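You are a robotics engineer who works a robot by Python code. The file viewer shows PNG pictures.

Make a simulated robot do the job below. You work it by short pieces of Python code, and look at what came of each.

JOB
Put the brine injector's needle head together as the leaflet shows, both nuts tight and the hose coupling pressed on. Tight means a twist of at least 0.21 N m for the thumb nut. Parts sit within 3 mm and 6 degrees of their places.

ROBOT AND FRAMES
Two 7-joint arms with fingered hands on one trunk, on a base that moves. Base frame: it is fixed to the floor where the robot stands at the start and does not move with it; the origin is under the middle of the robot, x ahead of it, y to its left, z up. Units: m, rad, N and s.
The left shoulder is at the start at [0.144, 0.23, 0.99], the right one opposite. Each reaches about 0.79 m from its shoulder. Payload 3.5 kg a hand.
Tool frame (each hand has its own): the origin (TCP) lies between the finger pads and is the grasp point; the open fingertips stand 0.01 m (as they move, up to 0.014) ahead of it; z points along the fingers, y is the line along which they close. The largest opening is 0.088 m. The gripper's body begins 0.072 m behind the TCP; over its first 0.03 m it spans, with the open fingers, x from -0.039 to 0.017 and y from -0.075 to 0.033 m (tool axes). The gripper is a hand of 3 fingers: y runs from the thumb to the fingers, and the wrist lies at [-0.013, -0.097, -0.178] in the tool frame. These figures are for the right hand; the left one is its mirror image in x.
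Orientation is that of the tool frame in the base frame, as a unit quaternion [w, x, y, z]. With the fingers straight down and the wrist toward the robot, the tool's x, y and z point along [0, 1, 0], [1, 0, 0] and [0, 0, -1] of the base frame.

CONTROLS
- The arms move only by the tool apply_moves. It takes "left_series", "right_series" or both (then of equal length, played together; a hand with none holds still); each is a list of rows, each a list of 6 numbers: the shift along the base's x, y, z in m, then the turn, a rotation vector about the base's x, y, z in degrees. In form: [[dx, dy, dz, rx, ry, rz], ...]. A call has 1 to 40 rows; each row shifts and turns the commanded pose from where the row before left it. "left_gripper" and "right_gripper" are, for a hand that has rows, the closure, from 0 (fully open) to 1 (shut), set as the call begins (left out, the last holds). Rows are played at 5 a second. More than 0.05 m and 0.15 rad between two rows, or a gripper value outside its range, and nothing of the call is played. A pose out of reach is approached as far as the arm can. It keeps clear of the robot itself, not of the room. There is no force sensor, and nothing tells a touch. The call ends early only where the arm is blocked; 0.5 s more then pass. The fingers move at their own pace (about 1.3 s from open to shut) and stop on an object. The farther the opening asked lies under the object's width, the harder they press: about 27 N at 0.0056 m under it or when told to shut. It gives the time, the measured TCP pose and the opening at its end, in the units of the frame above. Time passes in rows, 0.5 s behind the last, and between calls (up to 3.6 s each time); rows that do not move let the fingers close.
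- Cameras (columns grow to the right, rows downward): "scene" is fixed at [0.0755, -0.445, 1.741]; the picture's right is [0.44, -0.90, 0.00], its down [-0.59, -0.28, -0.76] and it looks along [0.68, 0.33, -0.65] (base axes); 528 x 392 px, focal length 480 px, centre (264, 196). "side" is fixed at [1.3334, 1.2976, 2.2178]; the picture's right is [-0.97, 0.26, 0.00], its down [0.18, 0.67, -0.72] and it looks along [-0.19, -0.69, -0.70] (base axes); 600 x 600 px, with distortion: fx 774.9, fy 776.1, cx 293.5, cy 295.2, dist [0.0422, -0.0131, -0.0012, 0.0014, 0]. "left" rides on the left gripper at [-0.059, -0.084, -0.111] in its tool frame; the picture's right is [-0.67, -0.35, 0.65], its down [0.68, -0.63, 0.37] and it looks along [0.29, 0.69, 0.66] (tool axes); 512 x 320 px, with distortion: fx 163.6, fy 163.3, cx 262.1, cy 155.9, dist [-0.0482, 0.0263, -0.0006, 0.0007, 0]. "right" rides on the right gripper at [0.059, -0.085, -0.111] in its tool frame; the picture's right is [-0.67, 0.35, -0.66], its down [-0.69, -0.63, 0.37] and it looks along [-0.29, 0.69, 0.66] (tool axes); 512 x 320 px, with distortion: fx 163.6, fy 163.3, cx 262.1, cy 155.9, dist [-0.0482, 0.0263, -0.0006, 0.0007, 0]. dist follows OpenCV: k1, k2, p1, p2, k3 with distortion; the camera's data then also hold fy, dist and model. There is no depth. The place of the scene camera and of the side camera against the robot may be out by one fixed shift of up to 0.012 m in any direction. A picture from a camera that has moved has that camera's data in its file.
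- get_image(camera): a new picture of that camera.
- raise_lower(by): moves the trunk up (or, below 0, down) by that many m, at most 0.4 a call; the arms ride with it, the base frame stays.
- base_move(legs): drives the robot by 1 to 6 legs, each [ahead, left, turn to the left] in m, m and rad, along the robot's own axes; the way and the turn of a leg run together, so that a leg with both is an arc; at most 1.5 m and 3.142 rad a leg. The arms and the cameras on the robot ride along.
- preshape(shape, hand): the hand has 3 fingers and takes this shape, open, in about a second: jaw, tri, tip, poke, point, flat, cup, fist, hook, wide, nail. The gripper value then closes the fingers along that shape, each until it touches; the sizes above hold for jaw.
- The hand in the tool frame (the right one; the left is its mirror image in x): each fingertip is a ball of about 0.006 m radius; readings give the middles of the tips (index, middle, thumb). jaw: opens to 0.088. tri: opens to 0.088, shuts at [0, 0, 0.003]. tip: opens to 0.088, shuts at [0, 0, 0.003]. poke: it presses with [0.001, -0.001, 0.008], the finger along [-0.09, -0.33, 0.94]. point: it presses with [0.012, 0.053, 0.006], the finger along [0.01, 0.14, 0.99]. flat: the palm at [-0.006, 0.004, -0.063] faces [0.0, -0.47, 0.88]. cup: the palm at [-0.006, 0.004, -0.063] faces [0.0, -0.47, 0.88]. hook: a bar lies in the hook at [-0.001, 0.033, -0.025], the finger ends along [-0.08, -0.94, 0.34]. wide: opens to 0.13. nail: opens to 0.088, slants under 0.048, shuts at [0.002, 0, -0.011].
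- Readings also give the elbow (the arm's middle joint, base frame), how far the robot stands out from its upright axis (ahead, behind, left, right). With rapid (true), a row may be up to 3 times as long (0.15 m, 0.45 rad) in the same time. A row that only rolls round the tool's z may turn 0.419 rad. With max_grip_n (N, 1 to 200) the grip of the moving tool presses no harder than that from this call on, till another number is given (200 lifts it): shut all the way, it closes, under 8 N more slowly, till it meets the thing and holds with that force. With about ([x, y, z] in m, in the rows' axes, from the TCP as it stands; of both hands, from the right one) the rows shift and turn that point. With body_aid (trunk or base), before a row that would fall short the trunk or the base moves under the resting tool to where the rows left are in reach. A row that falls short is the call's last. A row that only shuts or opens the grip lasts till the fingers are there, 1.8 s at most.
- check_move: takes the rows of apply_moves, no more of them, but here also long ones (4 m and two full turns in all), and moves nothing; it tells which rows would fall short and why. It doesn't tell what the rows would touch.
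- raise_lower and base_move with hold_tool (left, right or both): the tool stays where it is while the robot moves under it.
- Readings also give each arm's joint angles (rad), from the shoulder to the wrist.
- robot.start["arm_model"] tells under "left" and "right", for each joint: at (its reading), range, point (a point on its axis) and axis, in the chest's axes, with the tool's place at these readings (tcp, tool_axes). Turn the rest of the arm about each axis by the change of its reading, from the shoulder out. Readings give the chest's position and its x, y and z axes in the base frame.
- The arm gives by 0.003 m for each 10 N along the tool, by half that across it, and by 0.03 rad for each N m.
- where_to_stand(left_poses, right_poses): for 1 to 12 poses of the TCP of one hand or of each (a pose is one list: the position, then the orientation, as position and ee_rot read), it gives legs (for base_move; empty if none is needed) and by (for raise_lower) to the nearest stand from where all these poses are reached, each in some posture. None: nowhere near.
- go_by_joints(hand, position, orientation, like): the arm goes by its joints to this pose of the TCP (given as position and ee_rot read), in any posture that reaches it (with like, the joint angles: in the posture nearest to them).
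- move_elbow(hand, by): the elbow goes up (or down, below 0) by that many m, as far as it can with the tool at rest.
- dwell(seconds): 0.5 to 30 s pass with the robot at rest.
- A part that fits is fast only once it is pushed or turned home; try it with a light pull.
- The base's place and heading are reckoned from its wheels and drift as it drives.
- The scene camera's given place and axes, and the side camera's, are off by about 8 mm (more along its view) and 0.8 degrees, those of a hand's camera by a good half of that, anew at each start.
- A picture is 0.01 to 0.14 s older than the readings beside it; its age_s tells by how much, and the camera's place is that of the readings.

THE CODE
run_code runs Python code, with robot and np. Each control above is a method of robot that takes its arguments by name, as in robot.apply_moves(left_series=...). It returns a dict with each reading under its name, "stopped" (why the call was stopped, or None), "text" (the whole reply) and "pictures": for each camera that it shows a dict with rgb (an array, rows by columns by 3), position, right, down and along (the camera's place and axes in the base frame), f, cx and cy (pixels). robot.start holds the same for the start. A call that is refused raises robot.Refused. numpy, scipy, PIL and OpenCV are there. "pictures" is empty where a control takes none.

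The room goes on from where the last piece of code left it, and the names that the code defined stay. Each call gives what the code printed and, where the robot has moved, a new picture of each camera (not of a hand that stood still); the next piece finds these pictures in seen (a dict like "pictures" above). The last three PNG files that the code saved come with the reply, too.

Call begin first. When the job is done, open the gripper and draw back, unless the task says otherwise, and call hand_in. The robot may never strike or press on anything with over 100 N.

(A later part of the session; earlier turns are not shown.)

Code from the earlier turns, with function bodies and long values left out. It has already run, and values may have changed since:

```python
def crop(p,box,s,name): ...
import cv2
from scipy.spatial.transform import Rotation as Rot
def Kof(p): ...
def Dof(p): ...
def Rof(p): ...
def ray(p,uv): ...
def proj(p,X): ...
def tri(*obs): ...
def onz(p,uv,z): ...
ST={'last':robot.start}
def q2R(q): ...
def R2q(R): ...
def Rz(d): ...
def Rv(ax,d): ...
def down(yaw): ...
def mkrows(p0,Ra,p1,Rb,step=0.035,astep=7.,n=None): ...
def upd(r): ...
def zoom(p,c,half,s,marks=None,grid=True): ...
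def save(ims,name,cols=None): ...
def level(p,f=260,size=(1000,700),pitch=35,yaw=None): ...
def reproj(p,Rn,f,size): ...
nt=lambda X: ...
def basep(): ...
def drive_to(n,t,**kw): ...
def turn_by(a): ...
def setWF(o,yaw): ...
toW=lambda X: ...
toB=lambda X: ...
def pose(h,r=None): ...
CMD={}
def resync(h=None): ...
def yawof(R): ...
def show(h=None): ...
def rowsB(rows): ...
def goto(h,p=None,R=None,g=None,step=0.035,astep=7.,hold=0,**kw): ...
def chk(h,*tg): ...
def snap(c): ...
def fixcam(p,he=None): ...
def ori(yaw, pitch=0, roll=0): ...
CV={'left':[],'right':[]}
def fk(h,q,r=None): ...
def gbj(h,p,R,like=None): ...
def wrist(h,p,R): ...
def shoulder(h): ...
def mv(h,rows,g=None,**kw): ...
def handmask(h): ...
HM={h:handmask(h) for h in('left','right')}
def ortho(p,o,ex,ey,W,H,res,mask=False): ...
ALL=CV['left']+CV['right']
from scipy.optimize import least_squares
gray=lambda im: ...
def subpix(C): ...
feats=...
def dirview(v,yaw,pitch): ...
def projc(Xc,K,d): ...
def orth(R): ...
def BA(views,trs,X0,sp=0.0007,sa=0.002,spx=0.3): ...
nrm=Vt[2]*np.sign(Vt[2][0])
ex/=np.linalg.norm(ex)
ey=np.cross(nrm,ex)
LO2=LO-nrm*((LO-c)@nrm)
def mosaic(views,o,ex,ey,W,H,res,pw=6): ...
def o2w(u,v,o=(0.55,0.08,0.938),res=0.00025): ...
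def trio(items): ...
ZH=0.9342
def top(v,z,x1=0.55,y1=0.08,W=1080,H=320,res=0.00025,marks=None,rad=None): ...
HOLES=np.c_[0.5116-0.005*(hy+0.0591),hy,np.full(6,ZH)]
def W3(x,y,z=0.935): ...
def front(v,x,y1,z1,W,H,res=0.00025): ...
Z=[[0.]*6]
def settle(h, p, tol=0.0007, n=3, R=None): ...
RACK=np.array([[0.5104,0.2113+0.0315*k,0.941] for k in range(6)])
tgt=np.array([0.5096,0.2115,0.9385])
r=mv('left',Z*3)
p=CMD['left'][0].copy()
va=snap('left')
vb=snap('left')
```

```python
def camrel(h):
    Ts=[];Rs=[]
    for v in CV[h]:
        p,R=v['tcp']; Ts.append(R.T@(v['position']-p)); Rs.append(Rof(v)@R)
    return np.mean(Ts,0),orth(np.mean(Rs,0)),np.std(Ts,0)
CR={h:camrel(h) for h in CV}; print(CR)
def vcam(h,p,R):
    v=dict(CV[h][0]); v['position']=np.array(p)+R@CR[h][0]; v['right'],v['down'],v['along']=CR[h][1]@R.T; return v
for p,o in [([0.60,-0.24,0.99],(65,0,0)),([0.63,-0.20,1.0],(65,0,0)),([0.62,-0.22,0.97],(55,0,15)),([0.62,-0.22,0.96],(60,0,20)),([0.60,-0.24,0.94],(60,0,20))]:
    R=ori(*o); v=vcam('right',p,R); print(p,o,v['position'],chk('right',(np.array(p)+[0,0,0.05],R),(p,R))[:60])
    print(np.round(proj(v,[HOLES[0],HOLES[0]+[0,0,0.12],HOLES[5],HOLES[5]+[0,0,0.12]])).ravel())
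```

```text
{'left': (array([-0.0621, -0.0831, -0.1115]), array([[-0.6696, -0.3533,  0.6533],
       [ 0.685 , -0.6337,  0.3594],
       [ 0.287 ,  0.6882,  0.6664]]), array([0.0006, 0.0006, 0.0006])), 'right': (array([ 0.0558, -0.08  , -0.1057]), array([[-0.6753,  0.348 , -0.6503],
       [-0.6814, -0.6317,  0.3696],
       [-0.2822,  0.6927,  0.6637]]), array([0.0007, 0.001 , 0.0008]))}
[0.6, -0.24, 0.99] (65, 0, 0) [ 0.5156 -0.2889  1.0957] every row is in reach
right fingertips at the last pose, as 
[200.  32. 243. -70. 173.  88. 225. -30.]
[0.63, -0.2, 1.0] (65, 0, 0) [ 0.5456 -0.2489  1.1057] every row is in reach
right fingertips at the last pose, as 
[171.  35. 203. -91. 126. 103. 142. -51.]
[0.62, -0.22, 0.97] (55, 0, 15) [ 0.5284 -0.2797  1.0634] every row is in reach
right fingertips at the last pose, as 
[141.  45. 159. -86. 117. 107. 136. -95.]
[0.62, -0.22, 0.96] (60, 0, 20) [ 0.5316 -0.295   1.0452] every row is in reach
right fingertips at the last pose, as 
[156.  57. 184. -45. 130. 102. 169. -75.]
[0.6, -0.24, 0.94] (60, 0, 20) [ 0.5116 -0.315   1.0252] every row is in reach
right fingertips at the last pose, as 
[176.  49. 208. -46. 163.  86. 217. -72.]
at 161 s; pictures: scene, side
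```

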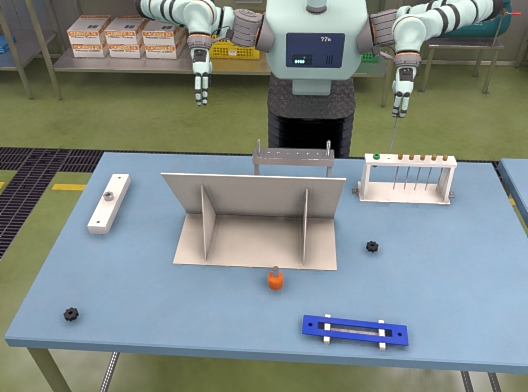

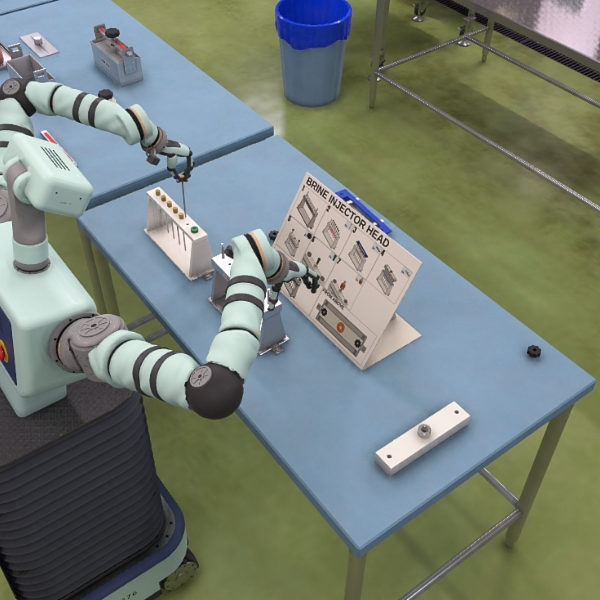

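```python
def leafdist(X): return -(np.array(X)-LO2)@nrm   # >0 in front of the leaflet
def visible(v,Xs,mg=8):
    Xs=np.atleast_2d(Xs)
    if ((Xs-v['position'])@v['along']).min()<0.03: return 0
    uv=np.atleast_2d(proj(v,Xs)); m=DT[v['cam']]
    return min((m[int(b),int(a)] if 0<=a<512 and 0<=b<320 else 0) for a,b in uv)
DT={h:cv2.distanceTransform(np.pad(HM[h],1),cv2.DIST_L2,3)[1:-1,1:-1] for h in HM}
pts=np.array([HOLES[0],HOLES[0]+[0,0,0.11],HOLES[5],HOLES[5]+[0,0,0.08]])
res=[]
for cam in ([0.545,-0.27,1.04],[0.545,-0.30,1.04],[0.48,-0.27,1.04]):
  for yaw in range(30,101,10):
    for pi in range(-30,31,10):
        for ro in range(0,61,10):
            R=ori(yaw,pi,ro); p=np.array(cam)-R@CR['right'][0]; v=vcam('right',p,R); s=visible(v,pts)
            tips=np.array([p+R@[0,0.06,0.01],p+R@[0,-0.06,0.01]])
            if s>8: res.append((s,cam,yaw,pi,ro,p.round(3),leafdist(tips).min().round(3),tips.round(3).tolist()))
res.sort(key=lambda x:x[4]*1.0+abs(x[3])*0.5+abs(x[2]-60)*0.3)
for x in res[:16]: print(x, chk('right',(x[5]+[0,0,0.05],ori(*x[2:5])),(x[5],ori(*x[2:5])))[:22])
```

```text
(np.float32(13.2787), [0.48, -0.27, 1.04], 90, 0, 0, array([ 0.536, -0.19 ,  0.934]), np.float64(0.143), [[0.536, -0.13, 0.924], [0.536, -0.25, 0.924]]) every row is in reach

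(np.float32(18.145), [0.545, -0.27, 1.04], 100, 0, 0, array([ 0.586, -0.182,  0.934]), np.float64(0.091), [[0.576, -0.122, 0.924], [0.597, -0.241, 0.924]]) every row is in reach

(np.float32(21.01), [0.545, -0.3, 1.04], 100, 0, 0, array([ 0.586, -0.212,  0.934]), np.float64(0.091), [[0.576, -0.152, 0.924], [0.597, -0.271, 0.924]]) every row is in reach

(np.float32(29.710308), [0.48, -0.27, 1.04], 90, 10, 0, array([ 0.553, -0.19 ,  0.946]), np.float64(0.132), [[0.555, -0.13, 0.936], [0.555, -0.25, 0.936]]) every row is in reach

(np.float32(28.65), [0.48, -0.27, 1.04], 80, 0, 10, array([ 0.549, -0.184,  0.948]), np.float64(0.135), [[0.559, -0.124, 0.948], [0.538, -0.24, 0.928]]) every row is in reach

(np.float32(21.965), [0.545, -0.27, 1.04], 100, -10, 0, array([ 0.567, -0.182,  0.929]), np.float64(0.105), [[0.555, -0.122, 0.921], [0.576, -0.241, 0.917]]) every row is in reach

(np.float32(14.325), [0.545, -0.27, 1.04], 100, 10, 0, array([ 0.604, -0.182,  0.943]), np.float64(0.08), [[0.595, -0.122, 0.931], [0.616, -0.241, 0.935]]) every row is in reach

(np.float32(23.875), [0.545, -0.3, 1.04], 100, -10, 0, array([ 0.567, -0.212,  0.929]), np.float64(0.105), [[0.555, -0.152, 0.921], [0.576, -0.271, 0.917]]) every row is in reach

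(np.float32(17.19), [0.545, -0.3, 1.04], 100, 10, 0, array([ 0.604, -0.212,  0.943]), np.float64(0.08), [[0.595, -0.152, 0.931], [0.616, -0.271, 0.935]]) every row is in reach

(np.float32(18.145), [0.545, -0.27, 1.04], 90, 0, 10, array([ 0.601, -0.173,  0.95 ]), np.float64(0.09), [[0.601, -0.112, 0.95], [0.601, -0.23, 0.93]]) every row is in reach

(np.float32(21.01), [0.545, -0.3, 1.04], 90, 0, 10, array([ 0.601, -0.203,  0.95 ]), np.float64(0.09), [[0.601, -0.142, 0.95], [0.601, -0.26, 0.93]]) every row is in reach

(np.float32(16.235), [0.48, -0.27, 1.04], 90, 0, 10, array([ 0.536, -0.173,  0.95 ]), np.float64(0.146), [[0.536, -0.112, 0.95], [0.536, -0.23, 0.93]]) every row is in reach

(np.float32(36.29001), [0.48, -0.27, 1.04], 90, 20, 0, array([ 0.569, -0.19 ,  0.96 ]), np.float64(0.125), [[0.572, -0.13, 0.95], [0.572, -0.25, 0.95]]) every row is in reach

(np.float32(10.7929), [0.48, -0.27, 1.04], 80, -10, 10, array([ 0.529, -0.182,  0.938]), np.float64(0.147), [[0.538, -0.122, 0.936], [0.517, -0.239, 0.92]]) every row is in reach

(np.float32(26.74), [0.48, -0.27, 1.04], 80, 10, 10, array([ 0.566, -0.186,  0.961]), np.float64(0.126), [[0.578, -0.126, 0.964], [0.558, -0.242, 0.94]]) every row is in reach

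(np.float32(13.693), [0.545, -0.27, 1.04], 100, -20, 0, array([ 0.547, -0.182,  0.927]), np.float64(0.122), [[0.534, -0.122, 0.921], [0.554, -0.241, 0.914]]) every row is in reach
at 161 s; pictures: scene, side
```

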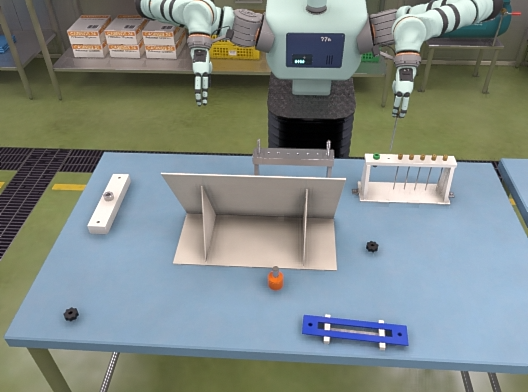

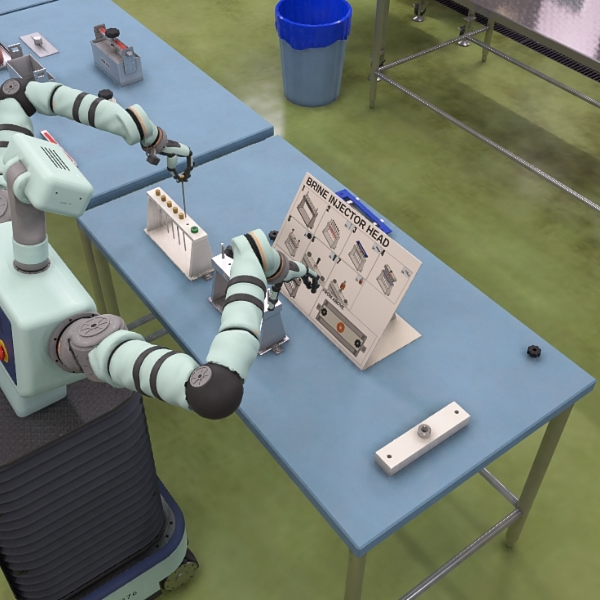

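```python
Ro=ori(90,0,15); pO=np.array([0.565,-0.25,1.05])-Ro@CR['right'][0]; print(pO, visible(vcam('right',pO,Ro),pts))
print(chk('right',(pO+[0,-0.03,0.09],Ro),(pO,Ro))[:200])
goto('right',pO+[0,-0.03,0.09],Ro); goto('right',pO,hold=2); show('right')
BG=snap('right')
NL=0.1245 # tip ahead of the TCP
p=CMD['left'][0]; goto('left',[p[0],p[1],1.125],step=0.015)
goto('left',[HOLES[0][0],HOLES[0][1],1.125],step=0.02); goto('left',[HOLES[0][0],HOLES[0][1],ZH+NL+0.02],step=0.015,hold=2); show('left')
vl,vr=snap('left'),snap('right')
save([zoom(vl,(295,195),(50,40),7,proj(vl,HOLES)),zoom(vr,proj(vr,HOLES[0]+[0,0,0.05]),(50,50),6,proj(vr,HOLES))],'a.png')
```

```text
[ 0.6208 -0.1453  0.9686] 24.83
every row is in reach
right fingertips at the last pose, as now bent (base frame): [[1.059, -0.055, 0.979], [1.047, -0.062, 0.978], [1.014, 0.03, 0.954]]
right p [ 0.6222 -0.1461  0.9672] err mm [ 1.4 -0.8 -1.4] z [-0.0027  0.2582 -0.9661] yaw 90.05 w 0.0878 q [ 1.36  0.78 -0.74  0.97  2.54 -1.68 -0.68] elb [ 0.36 -0.36  1.07]
left p [0.5101 0.0107 1.0796] err mm [-1.1 -0.2  0.9] z [-0.0017 -0.0011 -1.    ] yaw 0.04 w 0.0049 q [ 2.33  0.81 -1.69  1.84  1.92 -1.46  1.97] elb [0.32 0.29 1.31]
at 171 s; pictures: scene, right, left, side, a.png
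```

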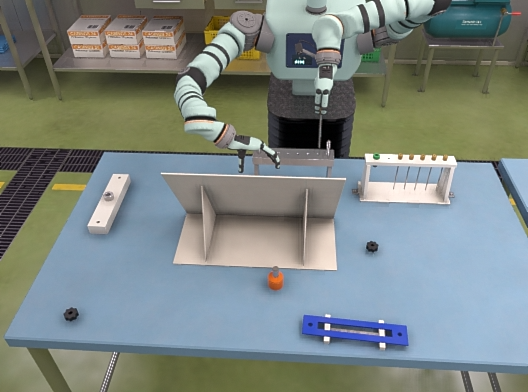

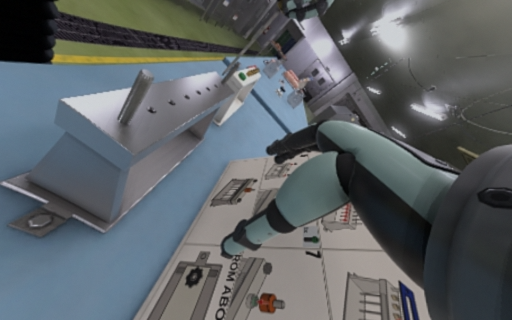

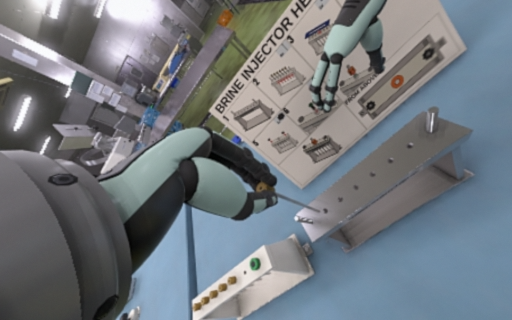

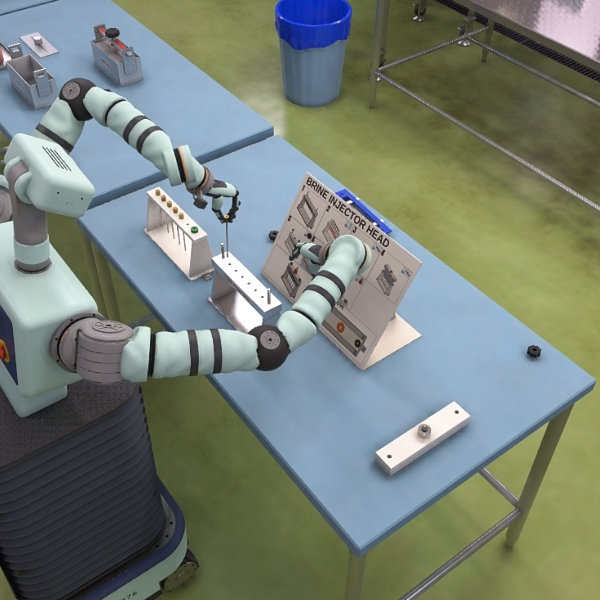

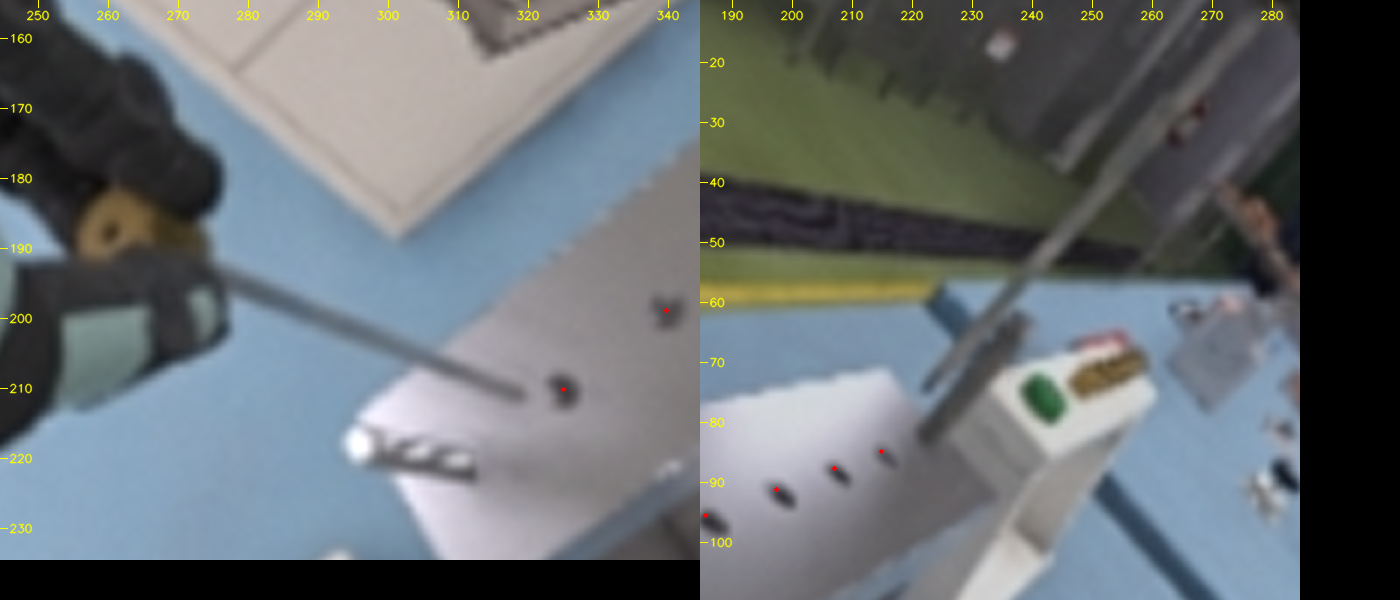

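```python
LEAF=dict(o=LO2.copy(),ex=ex.copy(),ey=ey.copy())
LT=cv2.GaussianBlur(gray(mosaic(ALL,LO2,ex,ey,440,330,0.001)),(0,0),1.2)
def setpose(v,o,R): v['position']=o; v['right'],v['down'],v['along']=R
def leafmatch(v,sr=5,thr=0.85):
    im,m,_,_=ortho(v,LEAF['o'],LEAF['ex'],LEAF['ey'],440,330,0.001,True); g=cv2.GaussianBlur(gray(im),(0,0),1.2); hw=15; X=[];U=[]
    for fx,fy in feats:
        x0,y0=max(0,fx-hw-sr),max(0,fy-hw-sr)
        s=subpix(cv2.matchTemplate(g[y0:fy+hw+sr+1,x0:fx+hw+sr+1],LT[fy-hw:fy+hw+1,fx-hw:fx+hw+1],cv2.TM_CCOEFF_NORMED))
        if s is None or s[2]<thr: continue
        x,y=s[0]+x0+hw,s[1]+y0+hw; xi,yi=int(round(x)),int(round(y))
        if m[yi-hw:yi+hw+1,xi-hw:xi+hw+1].min()==0: continue
        X.append(LEAF['o']+0.001*(fx*LEAF['ex']+fy*LEAF['ey'])); U.append(proj(v,LEAF['o']+0.001*(x*LEAF['ex']+y*LEAF['ey'])))
    return X,U
def fitpose(v,X,U,sig,sp=0.001,sa=0.002):
    o0,R0_=np.array(v['position']),Rof(v); X=np.array(X);U=np.array(U); sig=np.array(sig)[:,None]
    def f(x):
        R=R0_@Rot.from_rotvec(x[3:]).as_matrix(); r=((projc((X-o0-x[:3])@R.T,Kof(v),Dof(v))-U)/sig).ravel()
        return np.r_[np.sign(r)*np.sqrt(4*np.log1p(r*r/4)),x[:3]/sp,x[3:]/sa]
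    s=least_squares(f,np.zeros(6),x_scale=1e-3); x=s.x
    setpose(v,o0+x[:3],R0_@Rot.from_rotvec(x[3:]).as_matrix())
    return x,np.median(np.linalg.norm(np.atleast_2d(proj(v,X))-U,axis=1))
def refine(v,verbose=False,**kw):
    X,U=leafmatch(v)
    if len(X)<3: 
        if verbose: print('few',len(X))
        return v
    x,e=fitpose(v,X,U,[0.2]*len(X),**kw)
    if verbose: print(v['cam'],len(X),'d',x*1000,'res %.2f'%e)
    return v
refine(vl,True); refine(vr,True)
save([zoom(vl,(330,195),(50,40),7,proj(vl,HOLES)),zoom(vr,(195,90),(50,40),7,proj(vr,HOLES))],'a.png')
upd(robot.dwell(seconds=3)); v2=snap('left')
save([zoom(v,(295,195),(40,25),9) for v in (vl,v2)],'b.png')
```

```text
left 23 d [-0.214  -0.2287  0.3323 -0.7567  0.0959  0.601 ] res 0.06
right 5 d [-0.967   0.8579 -0.1126 -0.6802 -0.8446 -0.0868] res 0.12
at 174 s; pictures: scene, side, a.png, b.png
```

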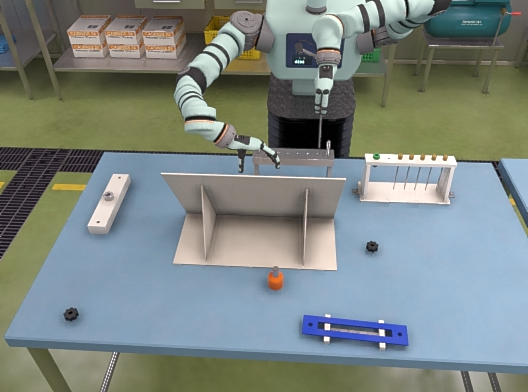

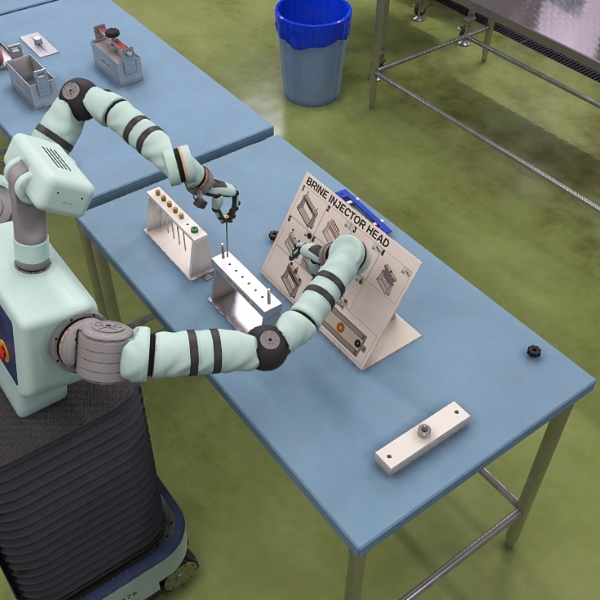

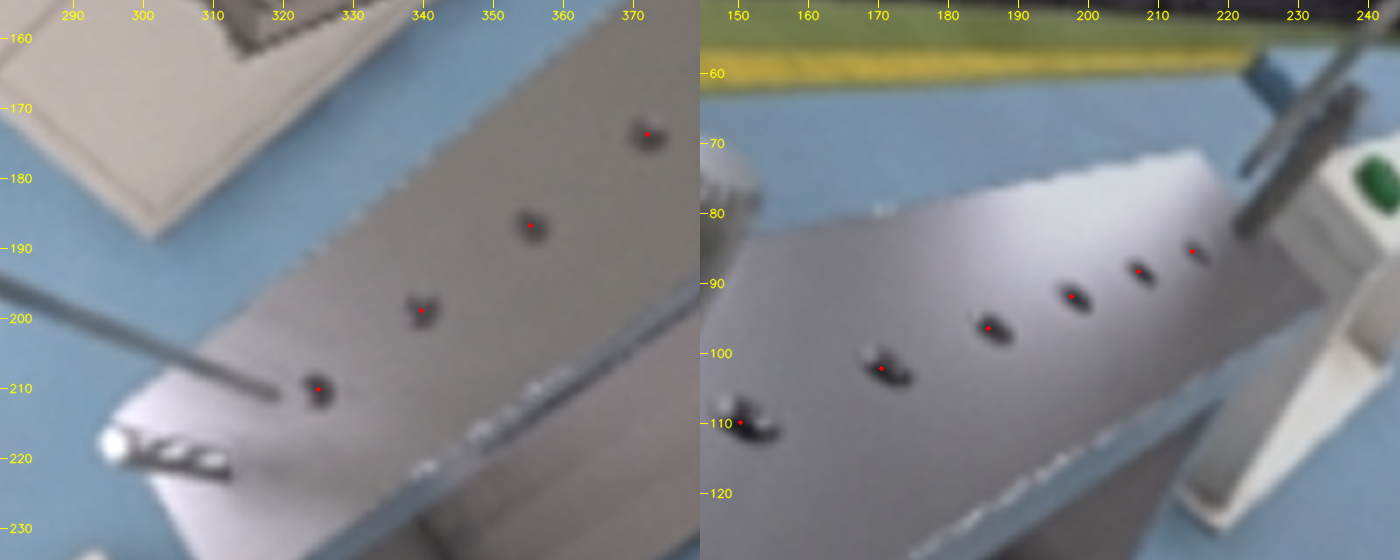

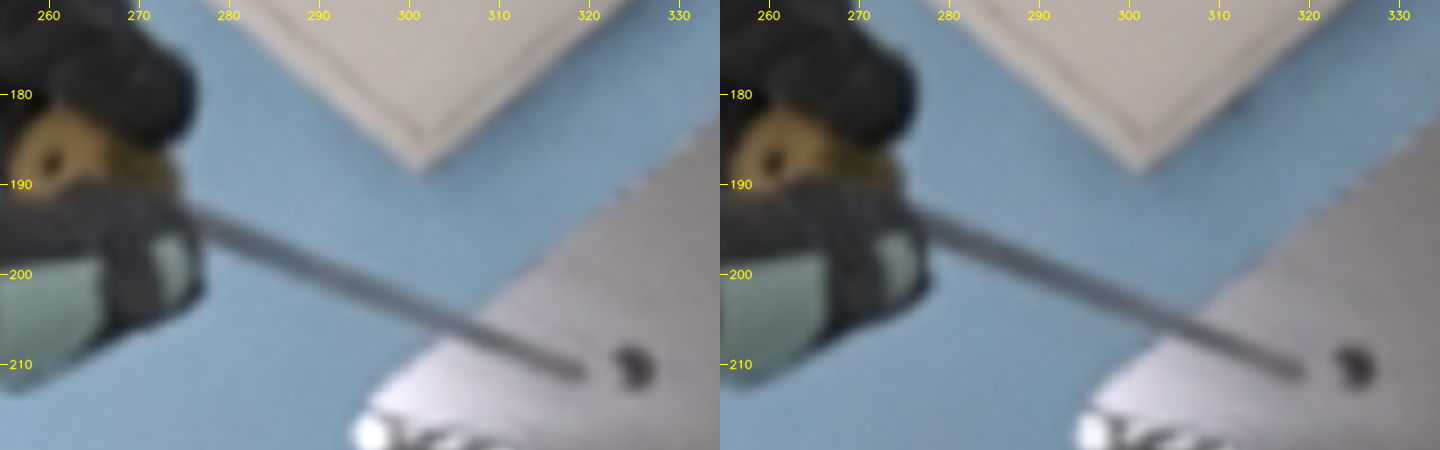

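```python
from scipy.ndimage import map_coordinates
from scipy.optimize import minimize
# reference for the observer camera: pose tied to the holes
RH=np.array([(215.3,85.8),(207.6,88.5),(198,92),(186.3,96.3),(171.3,102),(151.3,110)])
X,U=leafmatch(vr); print(fitpose(vr,list(X)+list(HOLES),list(U)+list(RH),[0.3]*len(X)+[0.2]*6)); print(proj(vr,HOLES)-RH)
OREF=vr
def samp(im,uv): return np.stack([map_coordinates(im[...,c],[uv[...,1],uv[...,0]],order=1,mode='nearest') for c in range(im.shape[2])],-1)
def linefit(v,A,B,rng=5,rad=0.0015):
    # A,B: guessed 3D ends of a thin rod; returns two corrected pixels
    s=np.linspace(0,1,50)[:,None]; X=A+(B-A)*s; uv=proj(v,X); ok=(uv[:,0]>3)&(uv[:,0]<508)&(uv[:,1]>3)&(uv[:,1]<316); X,uv=X[ok],uv[ok]
    t=uv[-1]-uv[0]; Ln=np.linalg.norm(t); t/=Ln; n=np.array([-t[1],t[0]]); ss=((uv-uv[0])@t/Ln)[:,None]
    w=(v['f']*rad/((X-v['position'])@v['along'])+1.3)[:,None]; im=cv2.GaussianBlur(v['rgb'].astype(np.float32),(0,0),0.5)
    def sc(d):
        c=uv+n*(d[0]*(1-ss)+d[1]*ss); a,b,m=samp(im,c+n*w),samp(im,c-n*w),(samp(im,c+n*(w-1.3)*0.5)+samp(im,c-n*(w-1.3)*0.5))/2
        e=np.linalg.norm(m-(a+b)/2,axis=1)-0.25*np.linalg.norm(a-b,axis=1)
        return -np.mean(np.sqrt(np.maximum(e,0)+3))
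    g=np.arange(-rng,rng+0.01,0.5); best=min(((sc((a,b)),a,b) for a in g for b in g))
    r=minimize(sc,best[1:],method='Nelder-Mead',options=dict(xatol=0.02,fatol=1e-4,initial_simplex=np.array(best[1:])+np.array([[0,0],[.3,0],[0,.3]])))
    return uv[0]+n*r.x[0],uv[-1]+n*r.x[1],-r.fun
def plane(v,a,b):
    o,d1=ray(v,a);_,d2=ray(v,b);n=np.cross(d1,d2);n/=np.linalg.norm(n);return n,n@o
def axis_at(pl,z):
    A=np.array([n[:2] for n,_ in pl]);b=np.array([c-n[2]*z for n,c in pl]); return np.r_[np.linalg.lstsq(A,b,rcond=None)[0],z]
def tcp_from(v):
    R=Rof(v).T@CR[v['cam']][1]; return v['position']-R@CR[v['cam']][0],R
def needle(vl,vr,guess=None,zmin=0):
    p,R=tcp_from(vl); g0,g1=guess if guess is not None else (np.array([0.002,0.001,0]),np.array([0.002,0.001,NL]))
    at=lambda z:p+R@(g0+(g1-g0)*z/NL); zl=min(NL-0.004,p[2]-zmin)
    a,b,s1=linefit(vl,at(0.022),at(zl)); c,d,s2=linefit(vr,at(0.025),at(zl))
    pl=[plane(vl,a,b),plane(vr,c,d)]; T,H=axis_at(pl,p[2]-NL),axis_at(pl,p[2]); E=axis_at(pl,ZH)
    return dict(E=E,T=T,H=H,tool=(R.T@(H-p),R.T@(T-p)),px=(a,b,c,d),s=(s1,s2),p=p,R=R,dirn=(T-H)/np.linalg.norm(T-H))
nd=needle(vl,vr); print({k:v for k,v in nd.items() if k!='R'}); print('miss mm',(nd['E']-HOLES[0])*1000)
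print('tip tri',tri((vl,(319.7,211.3)),(vr,(221.8,74.8))))
def showneedle(vl,vr,nd,k,name='a.png'):
    a,b,c,d=nd['px']; s=np.linspace(0,1,5)[:,None]
    save([zoom(vl,(295,195),(50,45),7,np.r_[a+(b-a)*s,[proj(vl,HOLES[k])]]),zoom(vr,proj(vr,HOLES[k]+[0,0,0.04]),(50,52),6,np.r_[c+(d-c)*s,[proj(vr,HOLES[k])]])],name)
showneedle(vl,vr,nd,0)
```

```text
(array([-0.0005, -0.0004, -0.0002, -0.0007,  0.0026, -0.0017]), np.float64(0.199620926042714))
[[ 0.0487 -0.212 ]
 [-0.0306 -0.0113]
 [ 0.0852  0.0437]
 [-0.0268  0.196 ]
 [-0.1383  0.2208]
 [-0.1722 -0.1742]]
{'E': array([0.5069, 0.0134, 0.9342]), 'T': array([0.5077, 0.0131, 0.954 ]), 'H': array([0.5122, 0.0118, 1.0785]), 'tool': (array([0.002 , 0.0014, 0.    ]), array([ 0.0034, -0.0035,  0.1245])), 'px': (array([276.3844, 194.4071]), array([316.7549, 210.197 ]), array([271.066 ,  19.2267]), array([222.9774,  73.093 ])), 's': (np.float64(8.157185554504395), np.float64(5.6996660232543945)), 'p': array([0.5108, 0.0098, 1.0785]), 'dirn': array([-0.0365,  0.0105, -0.9993])}
miss mm [-4.309   2.4525  0.    ]
tip tri (array([0.508 , 0.0133, 0.9536]), [0.0, 0.0])
at 174 s; pictures: a.png
```

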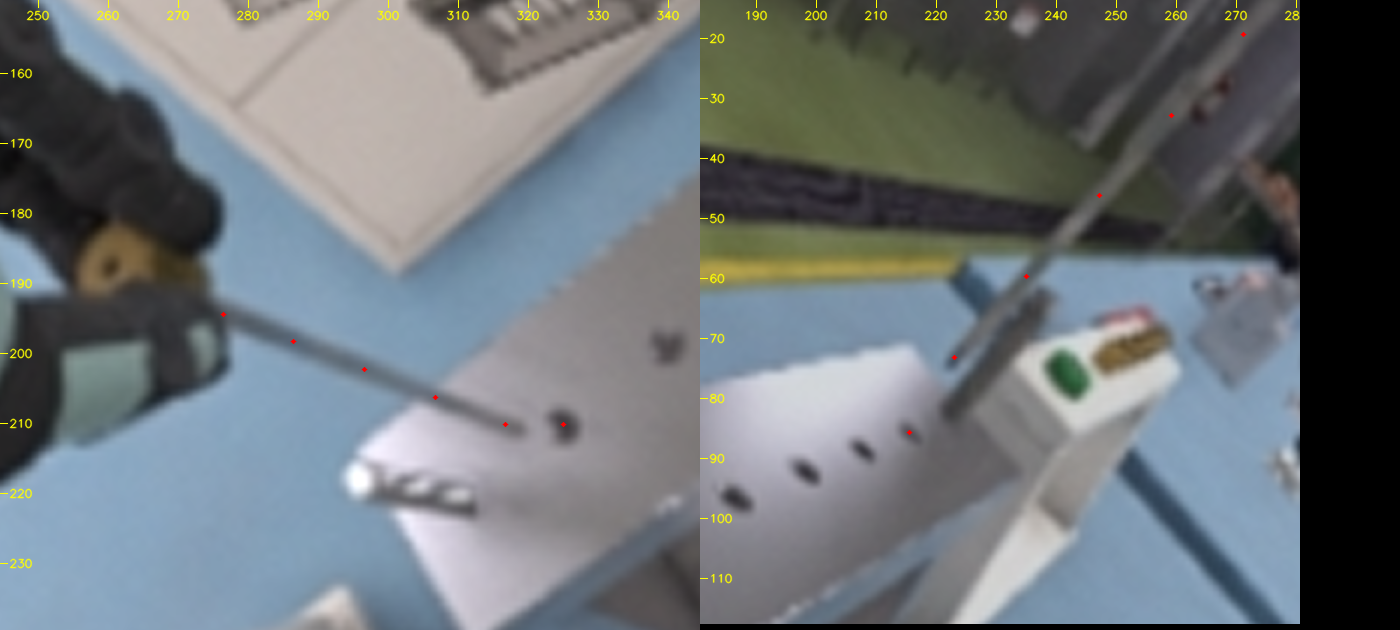

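```python
OPTS=np.r_[HOLES,[[0.5125,-0.1574,0.978],[0.5122,-0.1571,ZH],[0.5362,-0.1732,ZH],[0.4872,-0.1735,ZH],[0.5355,0.055,ZH],[0.4865,0.055,ZH],[0.5105,0.1764,0.937],[0.545,-0.177,0.803],[0.512,-0.19,0.804]]]
def track(v,ref,P3,hw=6,sr=4):
    g,g0=gray(v['rgb']),gray(ref['rgb']); X=[];U=[]
    for x in P3:
        u=proj(ref,x); a,b=int(round(u[0])),int(round(u[1]))
        if not(hw+sr<a<511-hw-sr and hw+sr<b<319-hw-sr): continue
        s=subpix(cv2.matchTemplate(g[b-hw-sr:b+hw+sr+1,a-hw-sr:a+hw+sr+1],g0[b-hw:b+hw+1,a-hw:a+hw+1],cv2.TM_CCOEFF_NORMED))
        if s is None or s[2]<0.93: continue
        X.append(x);U.append(u+[s[0]-sr,s[1]-sr])
    return X,U
def obs():
    v=snap('right'); setpose(v,OREF['position'].copy(),Rof(OREF))
    X,U=track(v,OREF,OPTS); X2,U2=leafmatch(v)
    x,e=fitpose(v,list(X)+list(X2),list(U)+list(U2),[0.15]*len(X)+[0.6]*len(X2),sp=0.002,sa=0.003); v['fit']=(len(X),x*1000,e); return v
def look(k,guess=None,zmin=0,pr=True):
    vl=refine(snap('left')); vr=obs(); nd=needle(vl,vr,guess,zmin); nd['v']=(vl,vr); nd['miss']=(nd['E']-HOLES[k])[:2]
    if pr: print('tip-hole mm',np.round((nd['T']-HOLES[k])*1000,1),'E miss',np.round(nd['miss']*1000,1),'tilt deg',np.round(np.degrees(nd['dirn'][:2]),1),'tool tip',np.round(nd['tool'][1]*1000,1),'s',np.round(nd['s'],1),'n',vr['fit'][0],'cam-cmd',np.round((nd['p']-CMD['left'][0])*1000,1))
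    return nd
def align(nd,k,h,tilt=True):
    w=np.cross(nd['dirn'],[0,0,-1.]) if tilt else np.zeros(3); Rw=Rot.from_rotvec(w).as_matrix()
    newtip=nd['p']+Rw@(nd['T']-nd['p']); d=HOLES[k]+[0,0,h]-newtip
    p,R=CMD['left']; goto('left',p+d,Rw@R,step=0.006,astep=1.5,hold=2)
align(nd,0,0.005); nd=look(0,nd['tool']); showneedle(*nd['v'],nd,0)
```

```text
tip-hole mm [4.9 5.9 5.5] E miss [5.3 6.2] tilt deg [3.9 2.8] tool tip [  7.3   2.3 124.6] s [8.  5.6] n 12 cam-cmd [-0.8  0.9  0.3]
at 175 s; pictures: scene, left, side, a.png
```

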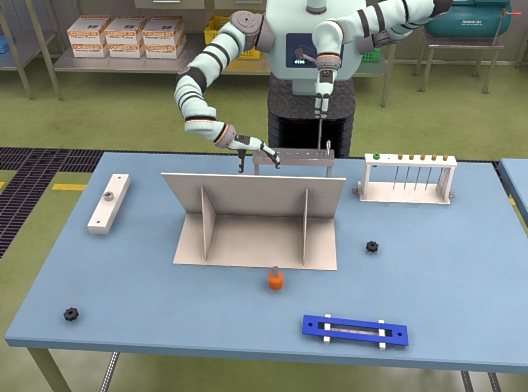

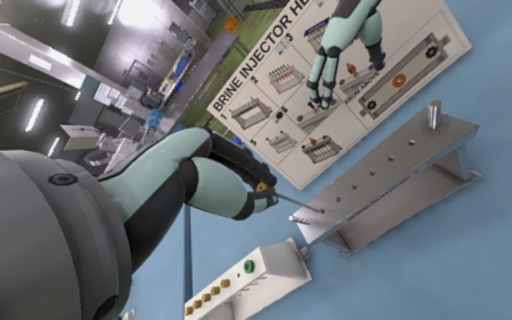

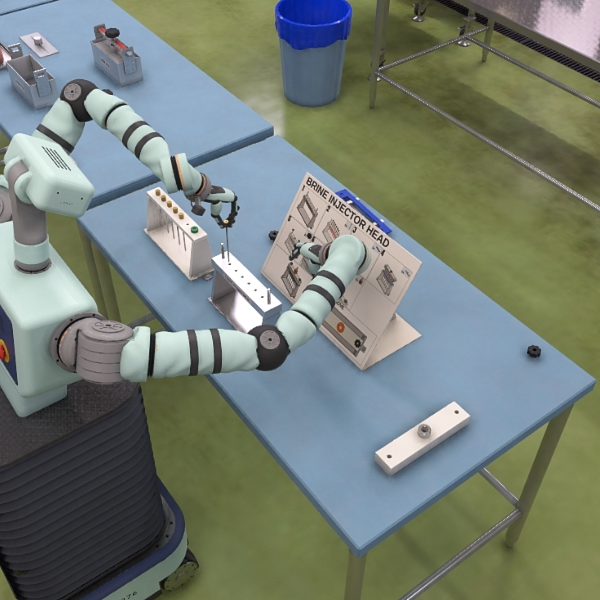

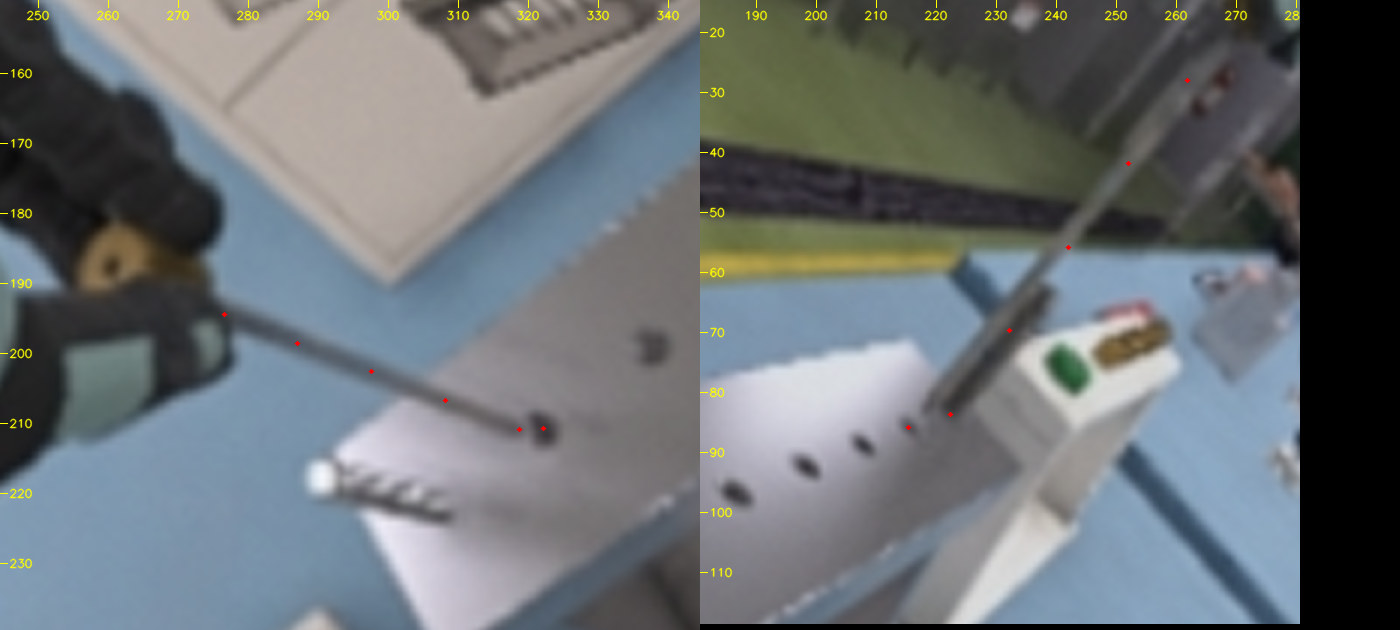

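```python
def diffimg(v,bg):
    I=v['rgb'].astype(np.float32);B=bg['rgb'].astype(np.float32)
    X,U=track(v,dict(bg,position=v['position'],right=v['right'],down=v['down'],along=v['along']),OPTS)
    sh=np.median(np.array(U)-np.atleast_2d(proj(v,X)),0) if len(X)>2 else np.zeros(2)
    B=cv2.warpAffine(B,np.array([[1,0,sh[0]],[0,1,sh[1]]]),(512,320),flags=cv2.INTER_CUBIC,borderMode=cv2.BORDER_REPLICATE)
    roi=(slice(0,130),slice(120,300)); gn=np.median((I[roi]+5)/(B[roi]+5),axis=(0,1))
    return np.linalg.norm(I-B*gn,axis=2)
def linefit_d(v,Dm,A,B,rng=5,rad=0.0015):
    s=np.linspace(0,1,60)[:,None]; X=A+(B-A)*s; uv=proj(v,X); ok=(uv[:,0]>3)&(uv[:,0]<508)&(uv[:,1]>3)&(uv[:,1]<316); X,uv=X[ok],uv[ok]
    t=uv[-1]-uv[0]; Ln=np.linalg.norm(t); t/=Ln; n=np.array([-t[1],t[0]]); ss=((uv-uv[0])@t/Ln)[:,None]
    w=(v['f']*rad/((X-v['position'])@v['along']))[:,None]; im=cv2.GaussianBlur(np.sqrt(np.maximum(Dm,6)),(0,0),0.5)[...,None]
    def sc(d):
        c=uv+n*(d[0]*(1-ss)+d[1]*ss)
        return -np.mean((samp(im,c+n*w*0.6)+samp(im,c-n*w*0.6))/2-(samp(im,c+n*(w+1.5))+samp(im,c-n*(w+1.5)))/2)
    g=np.arange(-rng,rng+0.01,0.5); best=min(((sc((a,b)),a,b) for a in g for b in g))
    r=minimize(sc,best[1:],method='Nelder-Mead',options=dict(xatol=0.02,fatol=1e-4,initial_simplex=np.array(best[1:])+np.array([[0,0],[.3,0],[0,.3]])))
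    return uv[0]+n*r.x[0],uv[-1]+n*r.x[1],-r.fun
def needle(vl,vr,guess=None,zmin=0):
    p,R=tcp_from(vl); g0,g1=guess if guess is not None else (np.array([0.002,0.001,0]),np.array([0.002,0.001,NL]))
    at=lambda z:p+R@(g0+(g1-g0)*z/NL); zl=min(NL-0.004,p[2]-zmin); vr['D']=diffimg(vr,BG)
    a,b,s1=linefit(vl,at(0.022),at(zl)); c,d,s2=linefit_d(vr,vr['D'],at(0.022),at(zl),rng=8)
    pl=[plane(vl,a,b),plane(vr,c,d)]; T,H=axis_at(pl,p[2]-NL),axis_at(pl,p[2]); E=axis_at(pl,ZH)
    return dict(E=E,T=T,H=H,tool=(R.T@(H-p),R.T@(T-p)),px=(a,b,c,d),s=(s1,s2),p=p,R=R,dirn=(T-H)/np.linalg.norm(T-H))
def showneedle(vl,vr,nd,k,name='a.png'):
    a,b,c,d=nd['px']; s=np.linspace(0,1,5)[:,None]; cen=proj(vr,HOLES[k]+[0,0,0.035]); mk=np.r_[c+(d-c)*s,[proj(vr,HOLES[k])]]
    dd=dict(rgb=np.repeat(np.clip(vr['D']*3,0,255).astype(np.uint8)[...,None],3,2))
    save([zoom(vl,(295,195),(45,45),6,np.r_[a+(b-a)*s,[proj(vl,HOLES[k])]]),zoom(vr,cen,45,6,mk),zoom(dd,cen,45,6,mk)],name)
nd=look(0); showneedle(*nd['v'],nd,0)
```

```text
tip-hole mm [-0.6  2.1  5.5] E miss [-0.6  2.1] tilt deg [-0.3 -0.1] tool tip [  3.5  -3.2 124.4] s [8.4 3.4] n 12 cam-cmd [-0.8  0.9  0.3]
at 175 s; pictures: a.png
```

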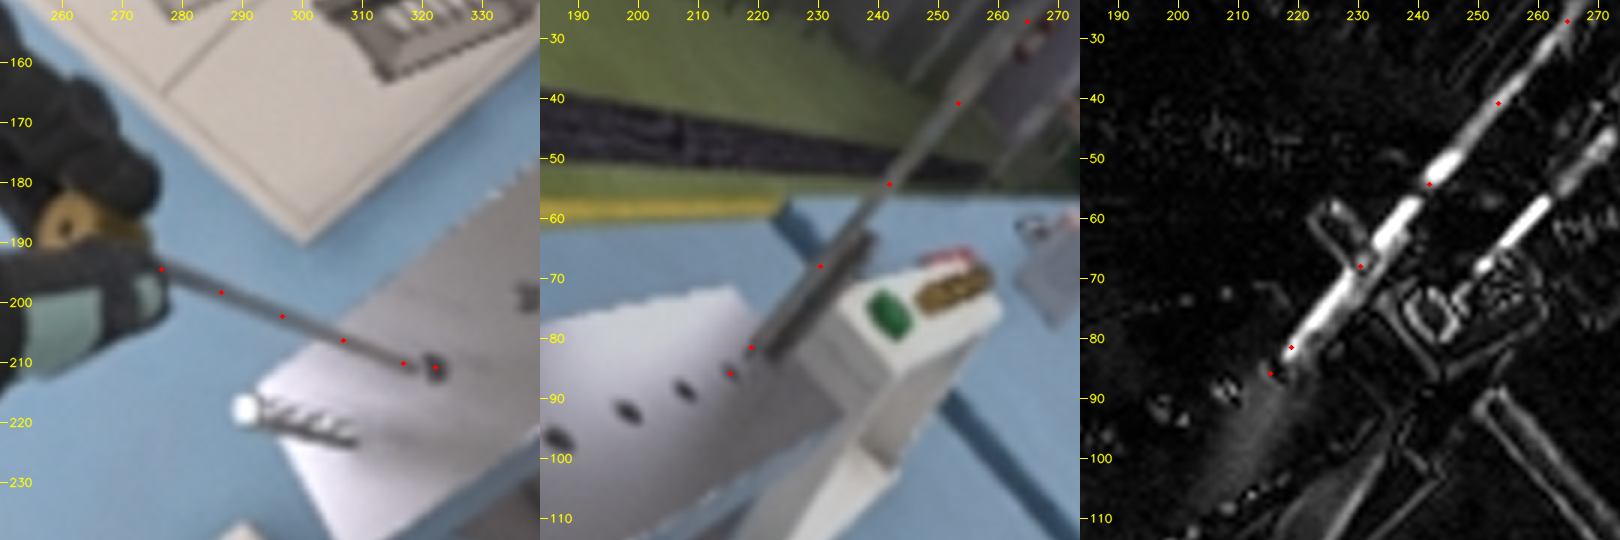

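```python
for i in range(3):
    align(nd,0,0.003,tilt=False); nd=look(0,nd['tool'])
    if np.linalg.norm(nd['miss'])<0.0008: break
if np.linalg.norm(nd['miss'])<0.0012:
    mv('left',[[0,0,-0.002,0,0,0]]*5+Z); nd=look(0,nd['tool'],zmin=ZH+0.004); show('left')
showneedle(*nd['v'],nd,0)
```

```text
tip-hole mm [ 0.1 -0.9  2.8] E miss [ 0.1 -0.9] tilt deg [-0.   0.3] tool tip [  3.9  -2.7 124.4] s [8.2 3. ] n 14 cam-cmd [-1.1 -0.5  0. ]
tip-hole mm [-0.3  0.1  3.4] E miss [-0.3  0.1] tilt deg [-0.3 -0.1] tool tip [  3.5  -3.1 124.4] s [8.2 3.6] n 13 cam-cmd [-1.1 -0.   0.5]
tip-hole mm [-0.2 -0.1 -6.9] E miss [-0.1 -0.1] tilt deg [-0.4 -0.1] tool tip [  2.8  -3.7 124.4] s [8.6 3.5] n 14 cam-cmd [-0.2  0.4  0.1]
left p [0.5111 0.0087 1.0519] err mm [ 0.3 -0.   0.2] z [ 0.032  -0.0128 -0.9994] yaw -0.01 w 0.0049 q [ 2.29  0.8  -1.72  1.9   1.79 -1.42  2.06] elb [0.33 0.29 1.31]
at 178 s; pictures: scene, left, side, a.png
```

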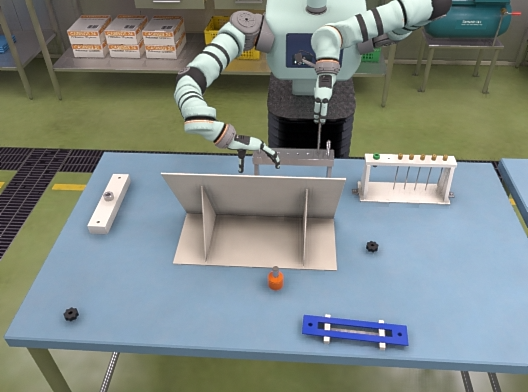

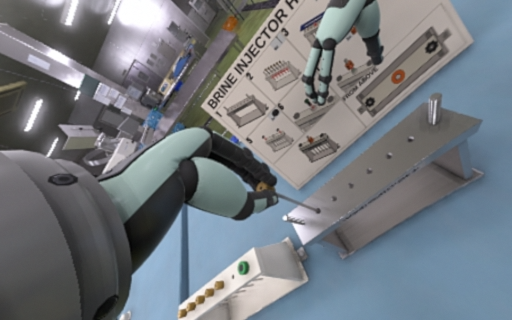

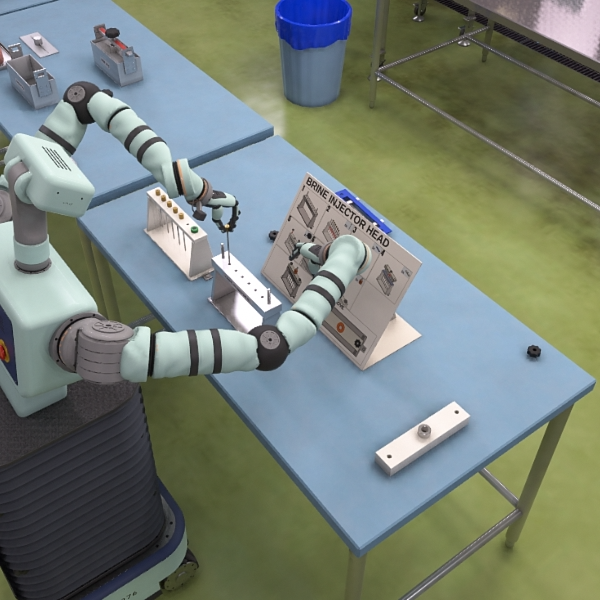

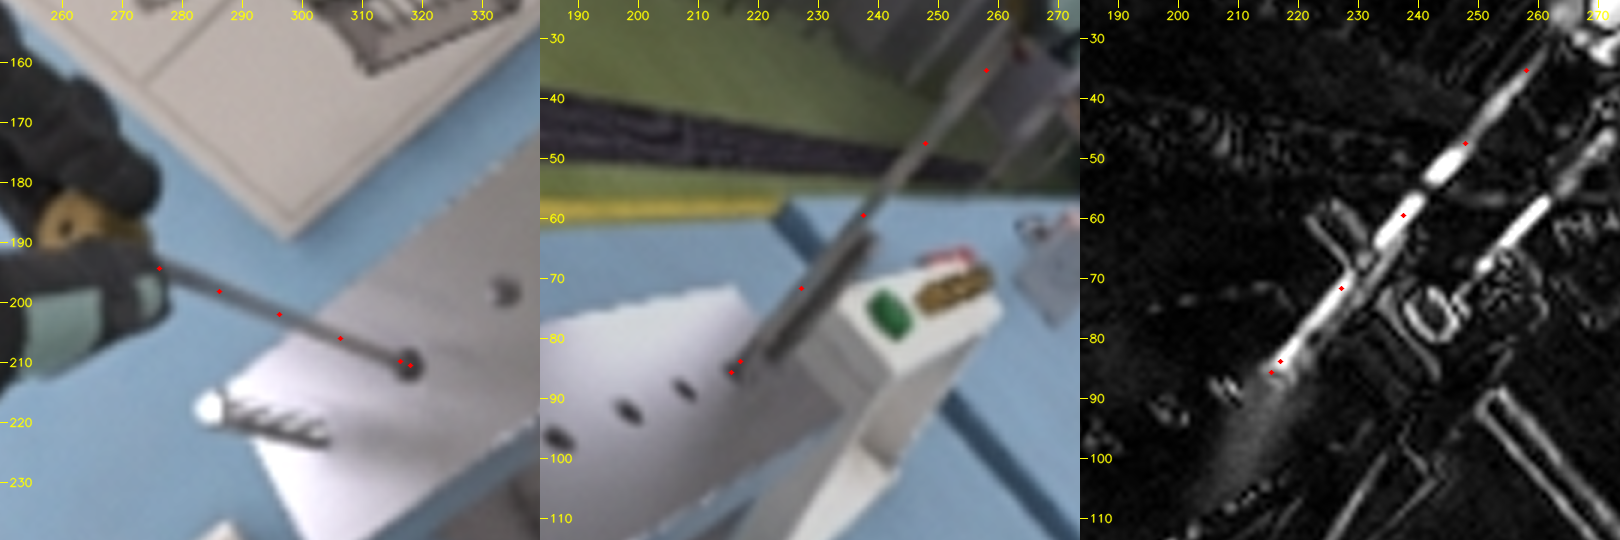

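```python
def hubshift(v,ref):
    g,g0=gray(v['rgb']),gray(ref['rgb']); s=subpix(cv2.matchTemplate(g[178:197,251:271],g0[183:192,256:266],cv2.TM_CCOEFF_NORMED))
    return None if s is None else np.round([s[0]-5,s[1]-5,s[2]],2)
def lower(nd,k,zs):
    g0=nd['tool'][0]; ref=nd['v'][0]; p,R=nd['p'],nd['R']; out=[]
    for z in zs:
        H=p+R@g0; d=np.r_[np.clip(HOLES[k][:2]-H[:2],-0.002,0.002),z-p[2]]
        goto('left',CMD['left'][0]+d,step=0.005,hold=1); v=refine(snap('left')); p,R=tcp_from(v); hs=hubshift(v,ref); out.append(v)
        print('z %.4f'%p[2],'hub-hole',np.round((p+R@g0-HOLES[k])[:2]*1000,1),'hubshift',hs,'cam-cmd',np.round((p-CMD['left'][0])*1000,1),'w',ST['last']['left_width'])
        if hs is None or np.hypot(hs[0],hs[1])>1.5: print('SLIP'); return False,out
    return True,out
ok,vs=lower(nd,0,[1.04,1.02,0.99,0.965,0.950])
vr=obs(); save([zoom(vs[-1],(280,190),45,6),zoom(vr,proj(vr,HOLES[0]),45,6)],'a.png')
```

```text
z 1.0409 hub-hole [-1. -1.] hubshift [-0.03 -0.05  0.99] cam-cmd [-1.1 -0.6  1. ] w 0.0049
z 1.0198 hub-hole [0.4 0.9] hubshift [-0.07 -0.04  1.  ] cam-cmd [-0.8  0.3  0.8] w 0.0049
z 0.9891 hub-hole [ 0.2 -1.5] hubshift [-0.04 -0.1   0.99] cam-cmd [-0.6 -1.2 -0.1] w 0.0049
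z 0.9652 hub-hole [-0.6  1. ] hubshift [-0.08 -0.08  0.99] cam-cmd [-1.2 -0.3  0.1] w 0.0049
z 0.9507 hub-hole [0.1 0.2] hubshift [-0.21 -0.01  0.97] cam-cmd [-1.1 -0.1  0.8] w 0.0052
at 184 s; pictures: scene, left, side, a.png
```

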